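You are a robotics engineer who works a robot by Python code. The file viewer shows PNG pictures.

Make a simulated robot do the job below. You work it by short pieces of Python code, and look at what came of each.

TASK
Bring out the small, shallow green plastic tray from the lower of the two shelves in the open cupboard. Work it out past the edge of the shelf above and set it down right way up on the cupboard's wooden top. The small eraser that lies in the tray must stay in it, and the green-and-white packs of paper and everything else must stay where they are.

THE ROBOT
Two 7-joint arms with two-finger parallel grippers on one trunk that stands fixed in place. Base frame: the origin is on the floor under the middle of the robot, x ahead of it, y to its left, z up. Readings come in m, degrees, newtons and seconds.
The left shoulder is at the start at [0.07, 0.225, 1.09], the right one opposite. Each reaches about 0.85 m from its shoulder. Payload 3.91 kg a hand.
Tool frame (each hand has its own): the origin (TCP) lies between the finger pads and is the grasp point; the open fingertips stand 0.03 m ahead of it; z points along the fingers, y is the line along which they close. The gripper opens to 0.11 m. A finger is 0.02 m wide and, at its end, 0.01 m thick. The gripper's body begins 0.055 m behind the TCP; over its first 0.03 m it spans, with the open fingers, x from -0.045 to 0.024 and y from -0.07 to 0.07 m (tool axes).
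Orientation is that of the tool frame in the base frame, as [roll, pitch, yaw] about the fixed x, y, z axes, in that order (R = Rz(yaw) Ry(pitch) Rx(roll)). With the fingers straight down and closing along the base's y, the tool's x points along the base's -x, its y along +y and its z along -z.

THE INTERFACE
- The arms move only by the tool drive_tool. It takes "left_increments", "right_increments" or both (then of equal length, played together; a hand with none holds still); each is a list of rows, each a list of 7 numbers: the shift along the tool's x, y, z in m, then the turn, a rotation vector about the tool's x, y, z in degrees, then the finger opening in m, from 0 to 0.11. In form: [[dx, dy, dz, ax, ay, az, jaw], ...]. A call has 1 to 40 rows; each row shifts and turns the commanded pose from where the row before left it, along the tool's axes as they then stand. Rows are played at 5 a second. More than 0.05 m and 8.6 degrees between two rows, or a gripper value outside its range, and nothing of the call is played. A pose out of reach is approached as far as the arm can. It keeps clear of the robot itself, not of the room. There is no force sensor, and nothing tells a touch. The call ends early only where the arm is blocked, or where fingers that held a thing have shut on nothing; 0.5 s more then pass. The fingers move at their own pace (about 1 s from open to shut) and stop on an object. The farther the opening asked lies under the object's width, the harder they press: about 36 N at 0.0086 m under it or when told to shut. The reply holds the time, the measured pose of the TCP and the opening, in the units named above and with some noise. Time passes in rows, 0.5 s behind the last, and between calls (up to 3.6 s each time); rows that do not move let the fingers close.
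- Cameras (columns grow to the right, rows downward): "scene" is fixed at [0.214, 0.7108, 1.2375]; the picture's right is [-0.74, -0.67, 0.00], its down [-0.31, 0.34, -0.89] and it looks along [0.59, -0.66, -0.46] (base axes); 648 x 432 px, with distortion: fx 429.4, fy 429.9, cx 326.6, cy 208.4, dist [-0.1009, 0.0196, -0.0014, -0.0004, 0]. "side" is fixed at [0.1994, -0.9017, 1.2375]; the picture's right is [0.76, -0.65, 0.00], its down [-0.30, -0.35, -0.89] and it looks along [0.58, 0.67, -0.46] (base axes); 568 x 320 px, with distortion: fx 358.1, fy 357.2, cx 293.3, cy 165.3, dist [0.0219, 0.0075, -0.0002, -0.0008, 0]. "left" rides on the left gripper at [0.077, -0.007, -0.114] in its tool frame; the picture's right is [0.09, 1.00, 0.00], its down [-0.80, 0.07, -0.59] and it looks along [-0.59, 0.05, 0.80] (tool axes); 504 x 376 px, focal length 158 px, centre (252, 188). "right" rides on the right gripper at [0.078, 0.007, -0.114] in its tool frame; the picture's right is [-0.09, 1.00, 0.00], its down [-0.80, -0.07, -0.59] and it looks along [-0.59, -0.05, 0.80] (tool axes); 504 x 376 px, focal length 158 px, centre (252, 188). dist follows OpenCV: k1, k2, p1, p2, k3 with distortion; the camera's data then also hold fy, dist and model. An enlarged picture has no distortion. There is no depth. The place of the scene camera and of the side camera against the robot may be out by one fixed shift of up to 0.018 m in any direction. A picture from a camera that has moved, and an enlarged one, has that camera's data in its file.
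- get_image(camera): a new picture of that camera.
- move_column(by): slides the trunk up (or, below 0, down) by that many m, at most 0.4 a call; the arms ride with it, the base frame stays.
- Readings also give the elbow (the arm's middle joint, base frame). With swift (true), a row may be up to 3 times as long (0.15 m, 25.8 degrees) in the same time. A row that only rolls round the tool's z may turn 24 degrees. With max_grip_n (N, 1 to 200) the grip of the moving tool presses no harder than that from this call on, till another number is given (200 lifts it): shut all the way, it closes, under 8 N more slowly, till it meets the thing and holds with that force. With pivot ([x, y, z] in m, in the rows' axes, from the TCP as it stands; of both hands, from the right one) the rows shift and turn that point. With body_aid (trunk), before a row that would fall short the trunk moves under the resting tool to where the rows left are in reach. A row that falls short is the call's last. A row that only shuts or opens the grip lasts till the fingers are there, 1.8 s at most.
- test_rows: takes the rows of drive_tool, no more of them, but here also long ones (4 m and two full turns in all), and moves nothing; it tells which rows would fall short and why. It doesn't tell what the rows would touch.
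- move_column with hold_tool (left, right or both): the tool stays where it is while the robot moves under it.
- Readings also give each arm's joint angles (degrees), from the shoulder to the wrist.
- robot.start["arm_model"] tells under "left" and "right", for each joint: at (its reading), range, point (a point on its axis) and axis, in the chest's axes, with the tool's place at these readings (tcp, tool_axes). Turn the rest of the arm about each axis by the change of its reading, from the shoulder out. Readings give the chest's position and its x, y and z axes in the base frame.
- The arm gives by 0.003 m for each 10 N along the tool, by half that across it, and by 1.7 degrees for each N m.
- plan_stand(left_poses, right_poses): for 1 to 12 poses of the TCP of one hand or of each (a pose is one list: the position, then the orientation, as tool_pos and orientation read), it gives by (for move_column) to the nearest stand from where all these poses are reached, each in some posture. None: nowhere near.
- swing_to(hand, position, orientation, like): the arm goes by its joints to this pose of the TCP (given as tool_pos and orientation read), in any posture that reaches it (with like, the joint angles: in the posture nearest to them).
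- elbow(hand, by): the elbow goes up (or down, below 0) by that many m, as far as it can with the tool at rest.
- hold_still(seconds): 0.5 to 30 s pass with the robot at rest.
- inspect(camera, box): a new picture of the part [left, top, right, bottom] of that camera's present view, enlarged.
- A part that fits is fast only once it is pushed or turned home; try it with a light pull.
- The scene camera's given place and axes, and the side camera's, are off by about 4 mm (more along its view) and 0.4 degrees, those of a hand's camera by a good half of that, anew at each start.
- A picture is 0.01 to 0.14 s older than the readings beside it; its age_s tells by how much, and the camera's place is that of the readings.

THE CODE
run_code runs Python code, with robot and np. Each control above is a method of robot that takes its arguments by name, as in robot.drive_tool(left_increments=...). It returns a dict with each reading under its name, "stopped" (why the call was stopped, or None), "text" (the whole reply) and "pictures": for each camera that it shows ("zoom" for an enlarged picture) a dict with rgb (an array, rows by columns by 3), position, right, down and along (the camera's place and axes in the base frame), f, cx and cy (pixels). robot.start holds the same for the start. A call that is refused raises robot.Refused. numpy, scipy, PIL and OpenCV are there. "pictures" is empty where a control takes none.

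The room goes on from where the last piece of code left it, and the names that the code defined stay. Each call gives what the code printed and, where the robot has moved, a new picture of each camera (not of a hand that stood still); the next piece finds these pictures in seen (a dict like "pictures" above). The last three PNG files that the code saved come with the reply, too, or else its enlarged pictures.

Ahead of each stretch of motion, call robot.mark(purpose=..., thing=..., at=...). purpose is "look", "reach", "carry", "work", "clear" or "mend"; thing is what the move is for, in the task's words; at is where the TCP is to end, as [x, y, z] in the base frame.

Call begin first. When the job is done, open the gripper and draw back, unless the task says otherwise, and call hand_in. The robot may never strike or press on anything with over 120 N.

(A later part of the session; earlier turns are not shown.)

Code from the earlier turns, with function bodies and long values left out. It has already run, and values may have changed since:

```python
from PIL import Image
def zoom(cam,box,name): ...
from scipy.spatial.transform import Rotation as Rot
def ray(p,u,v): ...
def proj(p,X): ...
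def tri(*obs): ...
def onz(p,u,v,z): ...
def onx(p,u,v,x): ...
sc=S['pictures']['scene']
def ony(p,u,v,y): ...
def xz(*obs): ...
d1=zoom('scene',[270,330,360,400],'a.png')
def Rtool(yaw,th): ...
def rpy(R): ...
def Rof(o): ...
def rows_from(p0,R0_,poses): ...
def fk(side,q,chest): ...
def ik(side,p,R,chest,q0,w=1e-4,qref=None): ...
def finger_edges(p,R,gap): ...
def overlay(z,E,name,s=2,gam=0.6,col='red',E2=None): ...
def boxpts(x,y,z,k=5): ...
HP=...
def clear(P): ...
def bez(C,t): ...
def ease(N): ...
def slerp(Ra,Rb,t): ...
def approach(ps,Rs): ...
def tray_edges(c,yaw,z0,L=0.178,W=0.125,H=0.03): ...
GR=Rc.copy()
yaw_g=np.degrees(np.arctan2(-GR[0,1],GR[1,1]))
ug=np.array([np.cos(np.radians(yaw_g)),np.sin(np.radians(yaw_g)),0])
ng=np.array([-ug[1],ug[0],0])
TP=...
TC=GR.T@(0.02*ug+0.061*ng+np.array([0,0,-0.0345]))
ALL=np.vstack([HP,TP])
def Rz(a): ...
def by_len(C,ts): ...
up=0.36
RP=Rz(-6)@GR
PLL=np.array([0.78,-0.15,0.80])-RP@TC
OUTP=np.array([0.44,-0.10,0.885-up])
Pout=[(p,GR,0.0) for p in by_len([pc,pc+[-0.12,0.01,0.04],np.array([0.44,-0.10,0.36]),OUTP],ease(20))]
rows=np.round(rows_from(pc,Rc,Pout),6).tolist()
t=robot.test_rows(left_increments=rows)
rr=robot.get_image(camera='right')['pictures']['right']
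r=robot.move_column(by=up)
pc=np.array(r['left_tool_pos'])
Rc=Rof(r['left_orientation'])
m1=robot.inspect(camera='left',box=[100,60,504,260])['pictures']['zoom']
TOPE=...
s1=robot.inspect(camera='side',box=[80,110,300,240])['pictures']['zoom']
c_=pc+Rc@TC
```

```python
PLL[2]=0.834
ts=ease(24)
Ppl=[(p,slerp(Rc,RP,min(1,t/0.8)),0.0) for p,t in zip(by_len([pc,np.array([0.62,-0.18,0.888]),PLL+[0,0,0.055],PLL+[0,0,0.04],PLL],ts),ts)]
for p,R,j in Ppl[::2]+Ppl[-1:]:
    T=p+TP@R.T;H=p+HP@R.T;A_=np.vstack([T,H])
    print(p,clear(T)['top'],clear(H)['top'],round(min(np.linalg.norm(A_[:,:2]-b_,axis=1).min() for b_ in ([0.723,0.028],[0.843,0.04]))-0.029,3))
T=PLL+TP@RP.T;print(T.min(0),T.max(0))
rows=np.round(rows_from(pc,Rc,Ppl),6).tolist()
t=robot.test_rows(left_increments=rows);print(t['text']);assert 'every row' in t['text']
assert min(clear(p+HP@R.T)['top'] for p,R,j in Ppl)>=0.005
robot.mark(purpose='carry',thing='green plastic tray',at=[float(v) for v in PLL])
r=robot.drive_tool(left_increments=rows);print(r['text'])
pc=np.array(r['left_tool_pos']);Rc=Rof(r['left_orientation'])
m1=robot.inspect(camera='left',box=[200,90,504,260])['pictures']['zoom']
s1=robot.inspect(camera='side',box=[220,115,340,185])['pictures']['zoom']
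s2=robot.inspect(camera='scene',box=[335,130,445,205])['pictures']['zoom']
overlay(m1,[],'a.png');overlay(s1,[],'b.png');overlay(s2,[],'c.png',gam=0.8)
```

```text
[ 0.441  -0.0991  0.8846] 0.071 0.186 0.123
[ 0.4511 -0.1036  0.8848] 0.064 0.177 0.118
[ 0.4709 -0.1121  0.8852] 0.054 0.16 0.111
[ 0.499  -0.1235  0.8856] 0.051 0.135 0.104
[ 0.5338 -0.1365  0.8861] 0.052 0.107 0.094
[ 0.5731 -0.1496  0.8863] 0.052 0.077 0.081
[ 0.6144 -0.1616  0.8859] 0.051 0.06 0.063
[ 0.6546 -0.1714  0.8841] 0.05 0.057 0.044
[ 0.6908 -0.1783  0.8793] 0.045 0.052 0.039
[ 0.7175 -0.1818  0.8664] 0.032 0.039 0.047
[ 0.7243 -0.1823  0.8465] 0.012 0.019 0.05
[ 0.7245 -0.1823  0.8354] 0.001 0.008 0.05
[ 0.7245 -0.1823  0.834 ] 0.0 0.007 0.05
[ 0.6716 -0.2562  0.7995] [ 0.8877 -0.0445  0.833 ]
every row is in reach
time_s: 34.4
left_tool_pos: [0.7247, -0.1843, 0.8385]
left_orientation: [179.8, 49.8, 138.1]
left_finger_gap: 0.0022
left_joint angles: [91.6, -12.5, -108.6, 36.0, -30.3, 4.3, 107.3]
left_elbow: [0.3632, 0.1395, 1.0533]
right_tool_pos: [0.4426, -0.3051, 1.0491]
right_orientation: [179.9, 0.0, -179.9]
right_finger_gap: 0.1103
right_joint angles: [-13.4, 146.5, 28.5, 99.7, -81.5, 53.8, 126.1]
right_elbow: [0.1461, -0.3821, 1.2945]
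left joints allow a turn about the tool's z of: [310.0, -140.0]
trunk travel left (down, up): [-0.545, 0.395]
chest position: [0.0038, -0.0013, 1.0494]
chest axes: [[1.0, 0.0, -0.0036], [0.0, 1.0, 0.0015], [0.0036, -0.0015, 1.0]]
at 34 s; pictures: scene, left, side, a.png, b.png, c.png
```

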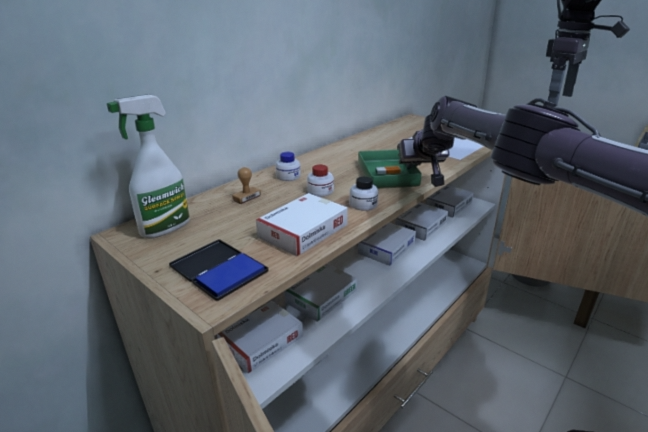

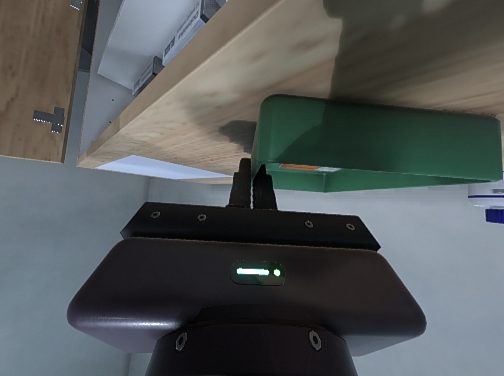

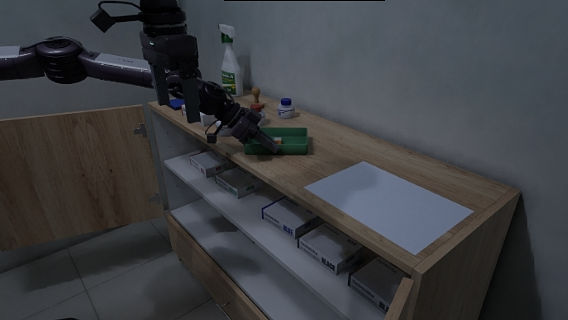

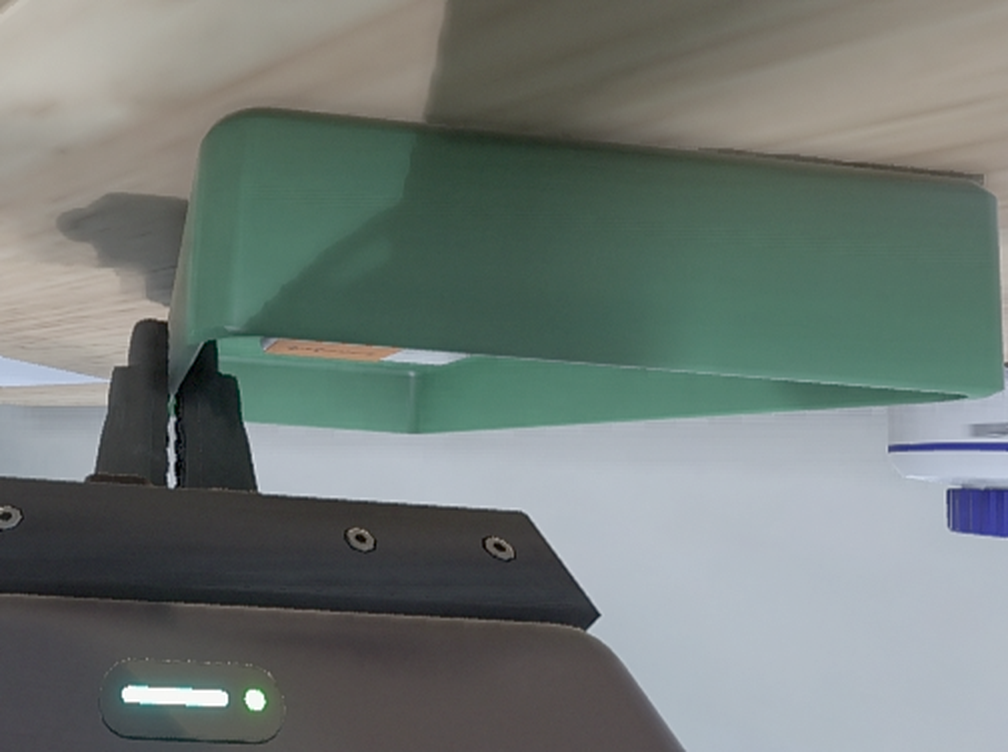

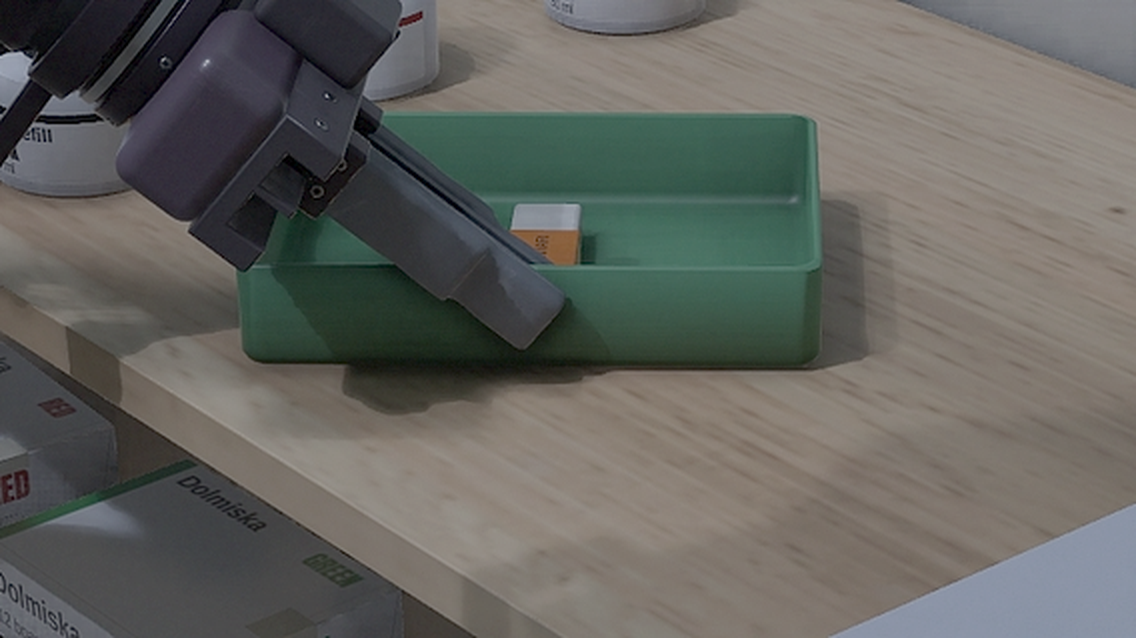

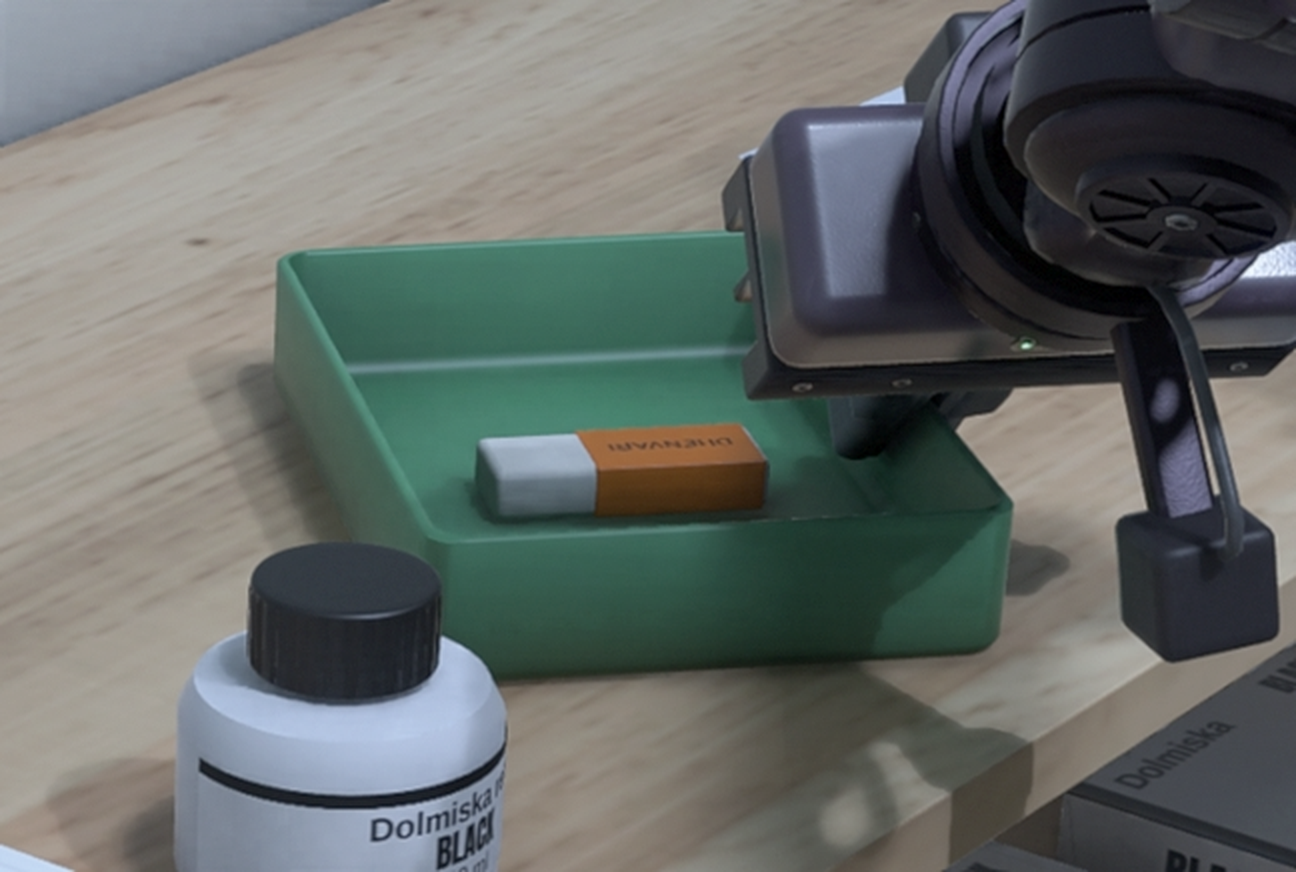

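```python
p1=pc+[0,0,0.0035]
END=p1-0.17*Rc[:,2]+np.array([-0.04,0,0.005])
ts=ease(10)
Pb=by_len([p1,p1-0.08*Rc[:,2]+[0,0,0.01],END],ts)
P=[(p1,Rc,0.0),(p1,Rc,0.02),(p1,Rc,0.02)]+[(p,Rc,0.02 if i<5 else 0.02+0.018*(i-4)) for i,p in enumerate(Pb)]
rows=np.round(rows_from(pc,Rc,P),6).tolist()
t=robot.test_rows(left_increments=rows);print(t['text']);assert 'every row' in t['text']
robot.mark(purpose='clear',thing='green plastic tray',at=[float(v) for v in END])
r=robot.drive_tool(left_increments=rows);print(r['text'])
s1=robot.inspect(camera='side',box=[200,95,360,200])['pictures']['zoom']
s2=robot.inspect(camera='scene',box=[300,120,460,225])['pictures']['zoom']
overlay(s1,[],'a.png');overlay(s2,[],'b.png',gam=0.8)
e1=robot.inspect(camera='scene',box=[270,330,360,400])['pictures']['zoom']
f_=robot.get_image(camera='scene')['pictures']['scene']
Image.fromarray(np.vstack([np.hstack([sc['rgb'],f_['rgb']]),np.hstack([d1['rgb'],e1['rgb']])])).save('c.png')
```

```text
every row is in reach
time_s: 37.7
left_tool_pos: [0.5851, -0.0965, 0.9509]
left_orientation: [179.8, 49.8, 138.1]
left_finger_gap: 0.1101
left_joint angles: [109.9, 20.3, -100.0, 95.8, -44.2, -11.4, 125.4]
left_elbow: [0.3449, 0.3092, 1.1464]
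right_tool_pos: [0.4415, -0.3043, 1.0497]
right_orientation: [179.9, -0.1, 180.0]
right_finger_gap: 0.1103
right_joint angles: [-13.5, 146.4, 28.4, 99.6, -81.4, 53.7, 126.0]
right_elbow: [0.147, -0.384, 1.2922]
left joints allow a turn about the tool's z of: [330.0, -90.0]
trunk travel left (down, up): [-0.545, 0.395]
chest position: [0.004, -0.0007, 1.0499]
chest axes: [[1.0, 0.0, -0.0039], [0.0, 1.0, 0.0009], [0.0039, -0.0009, 1.0]]
at 38 s; pictures: scene, left, side, a.png, b.png, c.png
```

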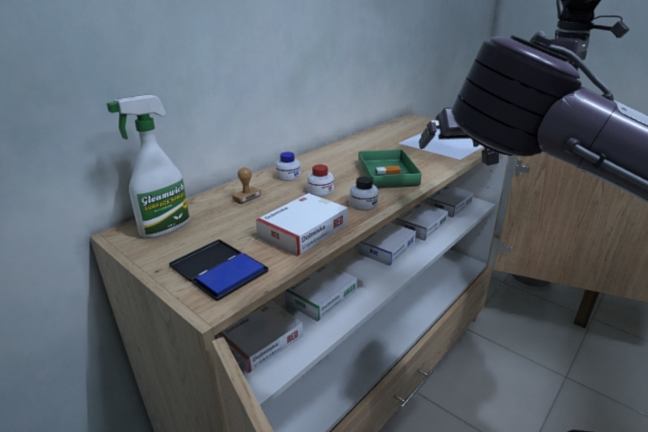

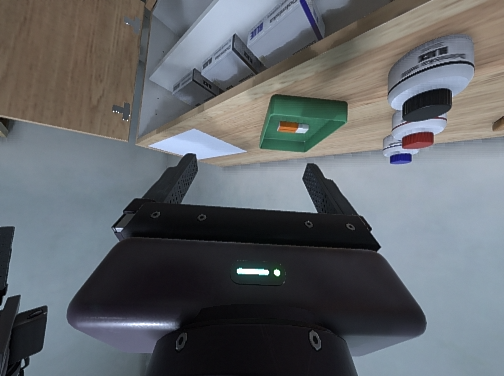

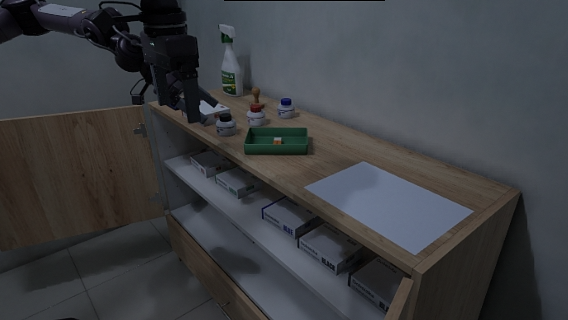

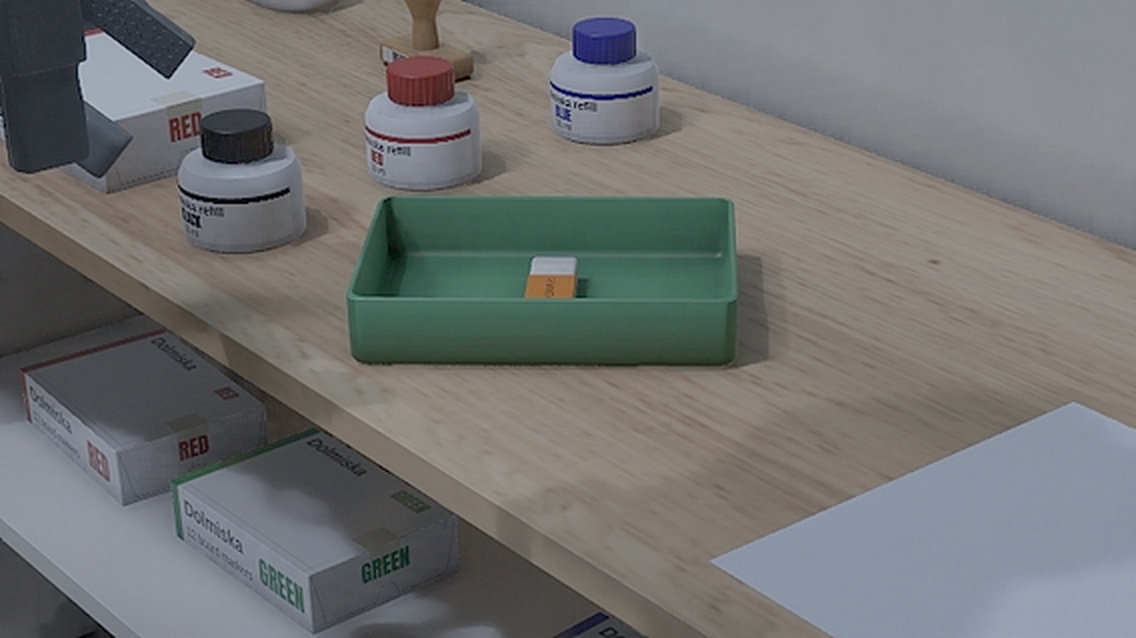

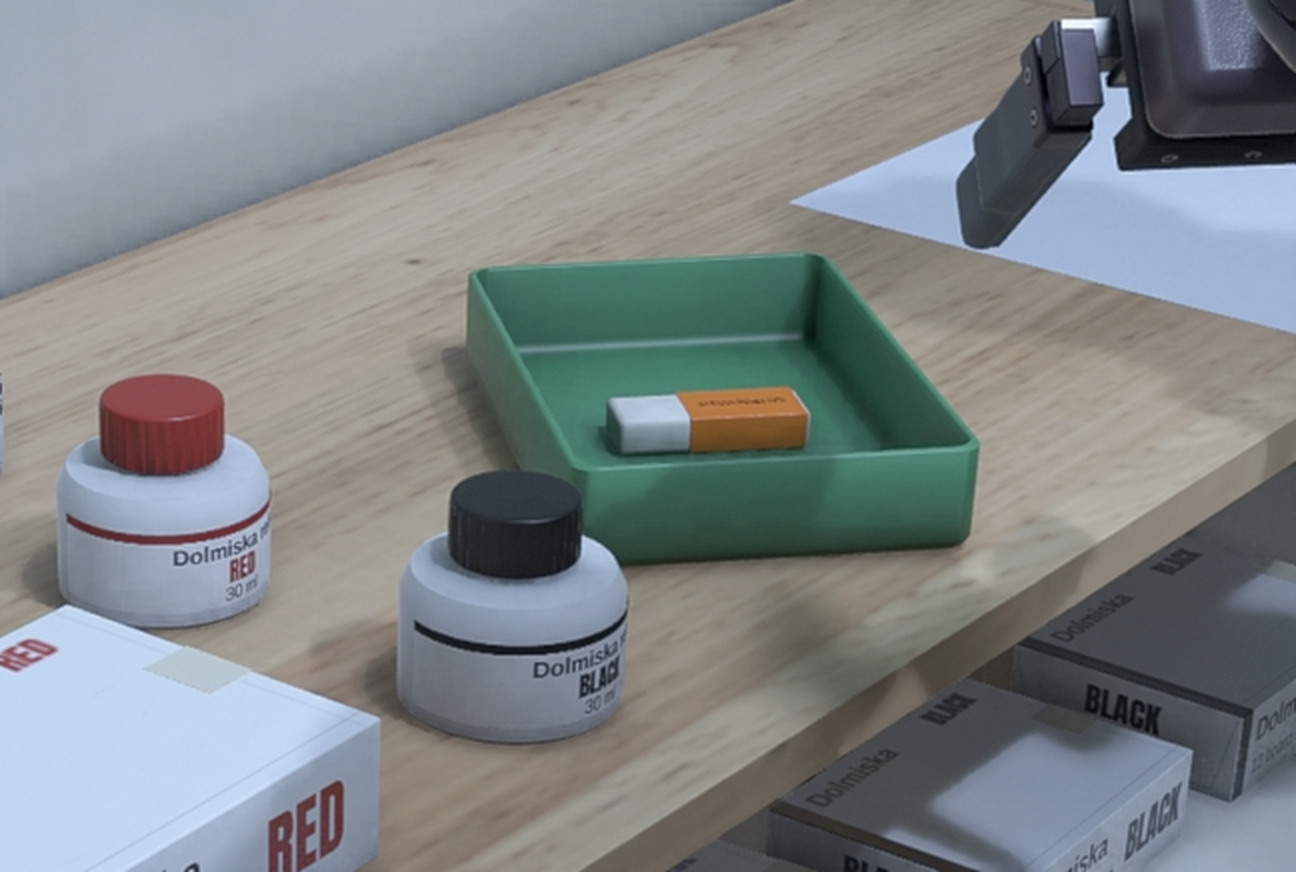

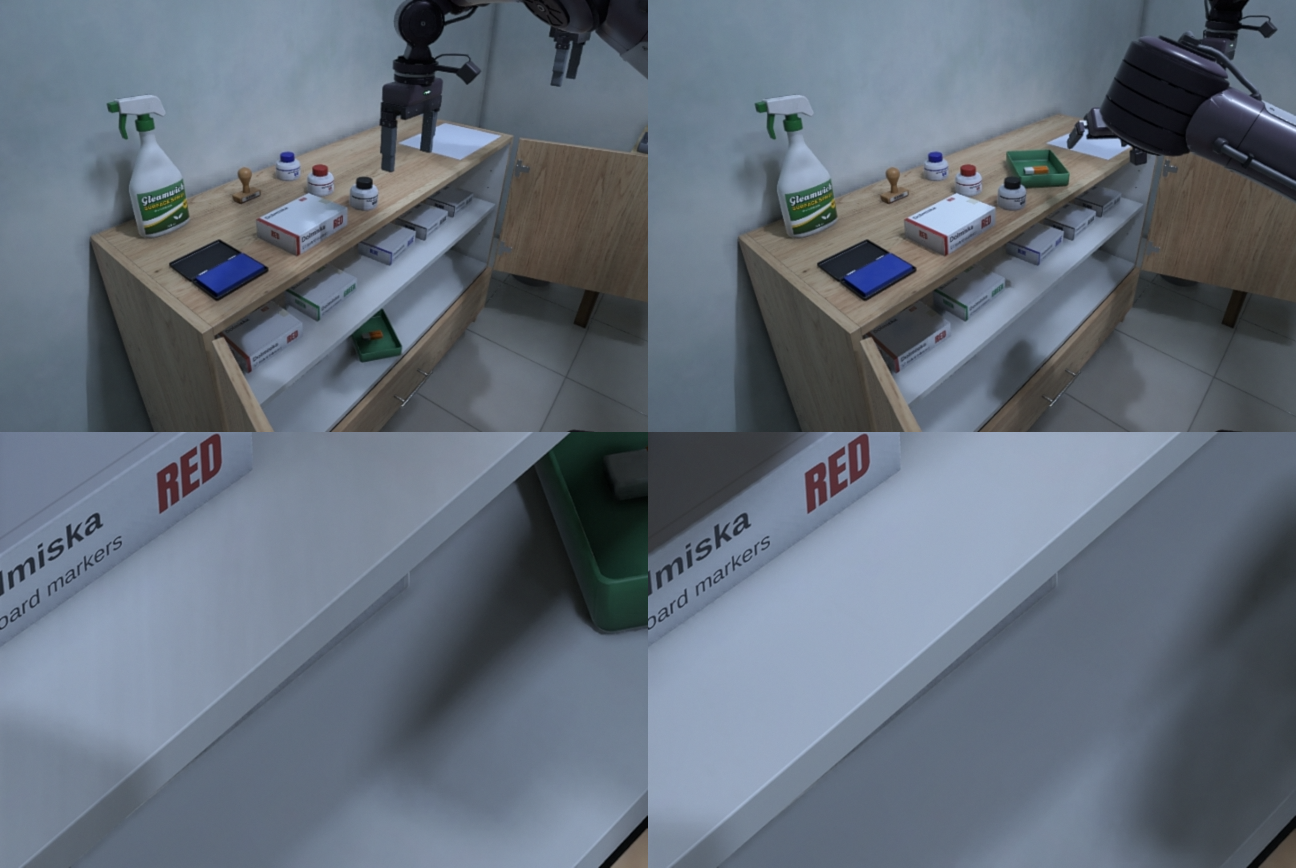

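Request:
hand_in()

```text
Handed in.
```

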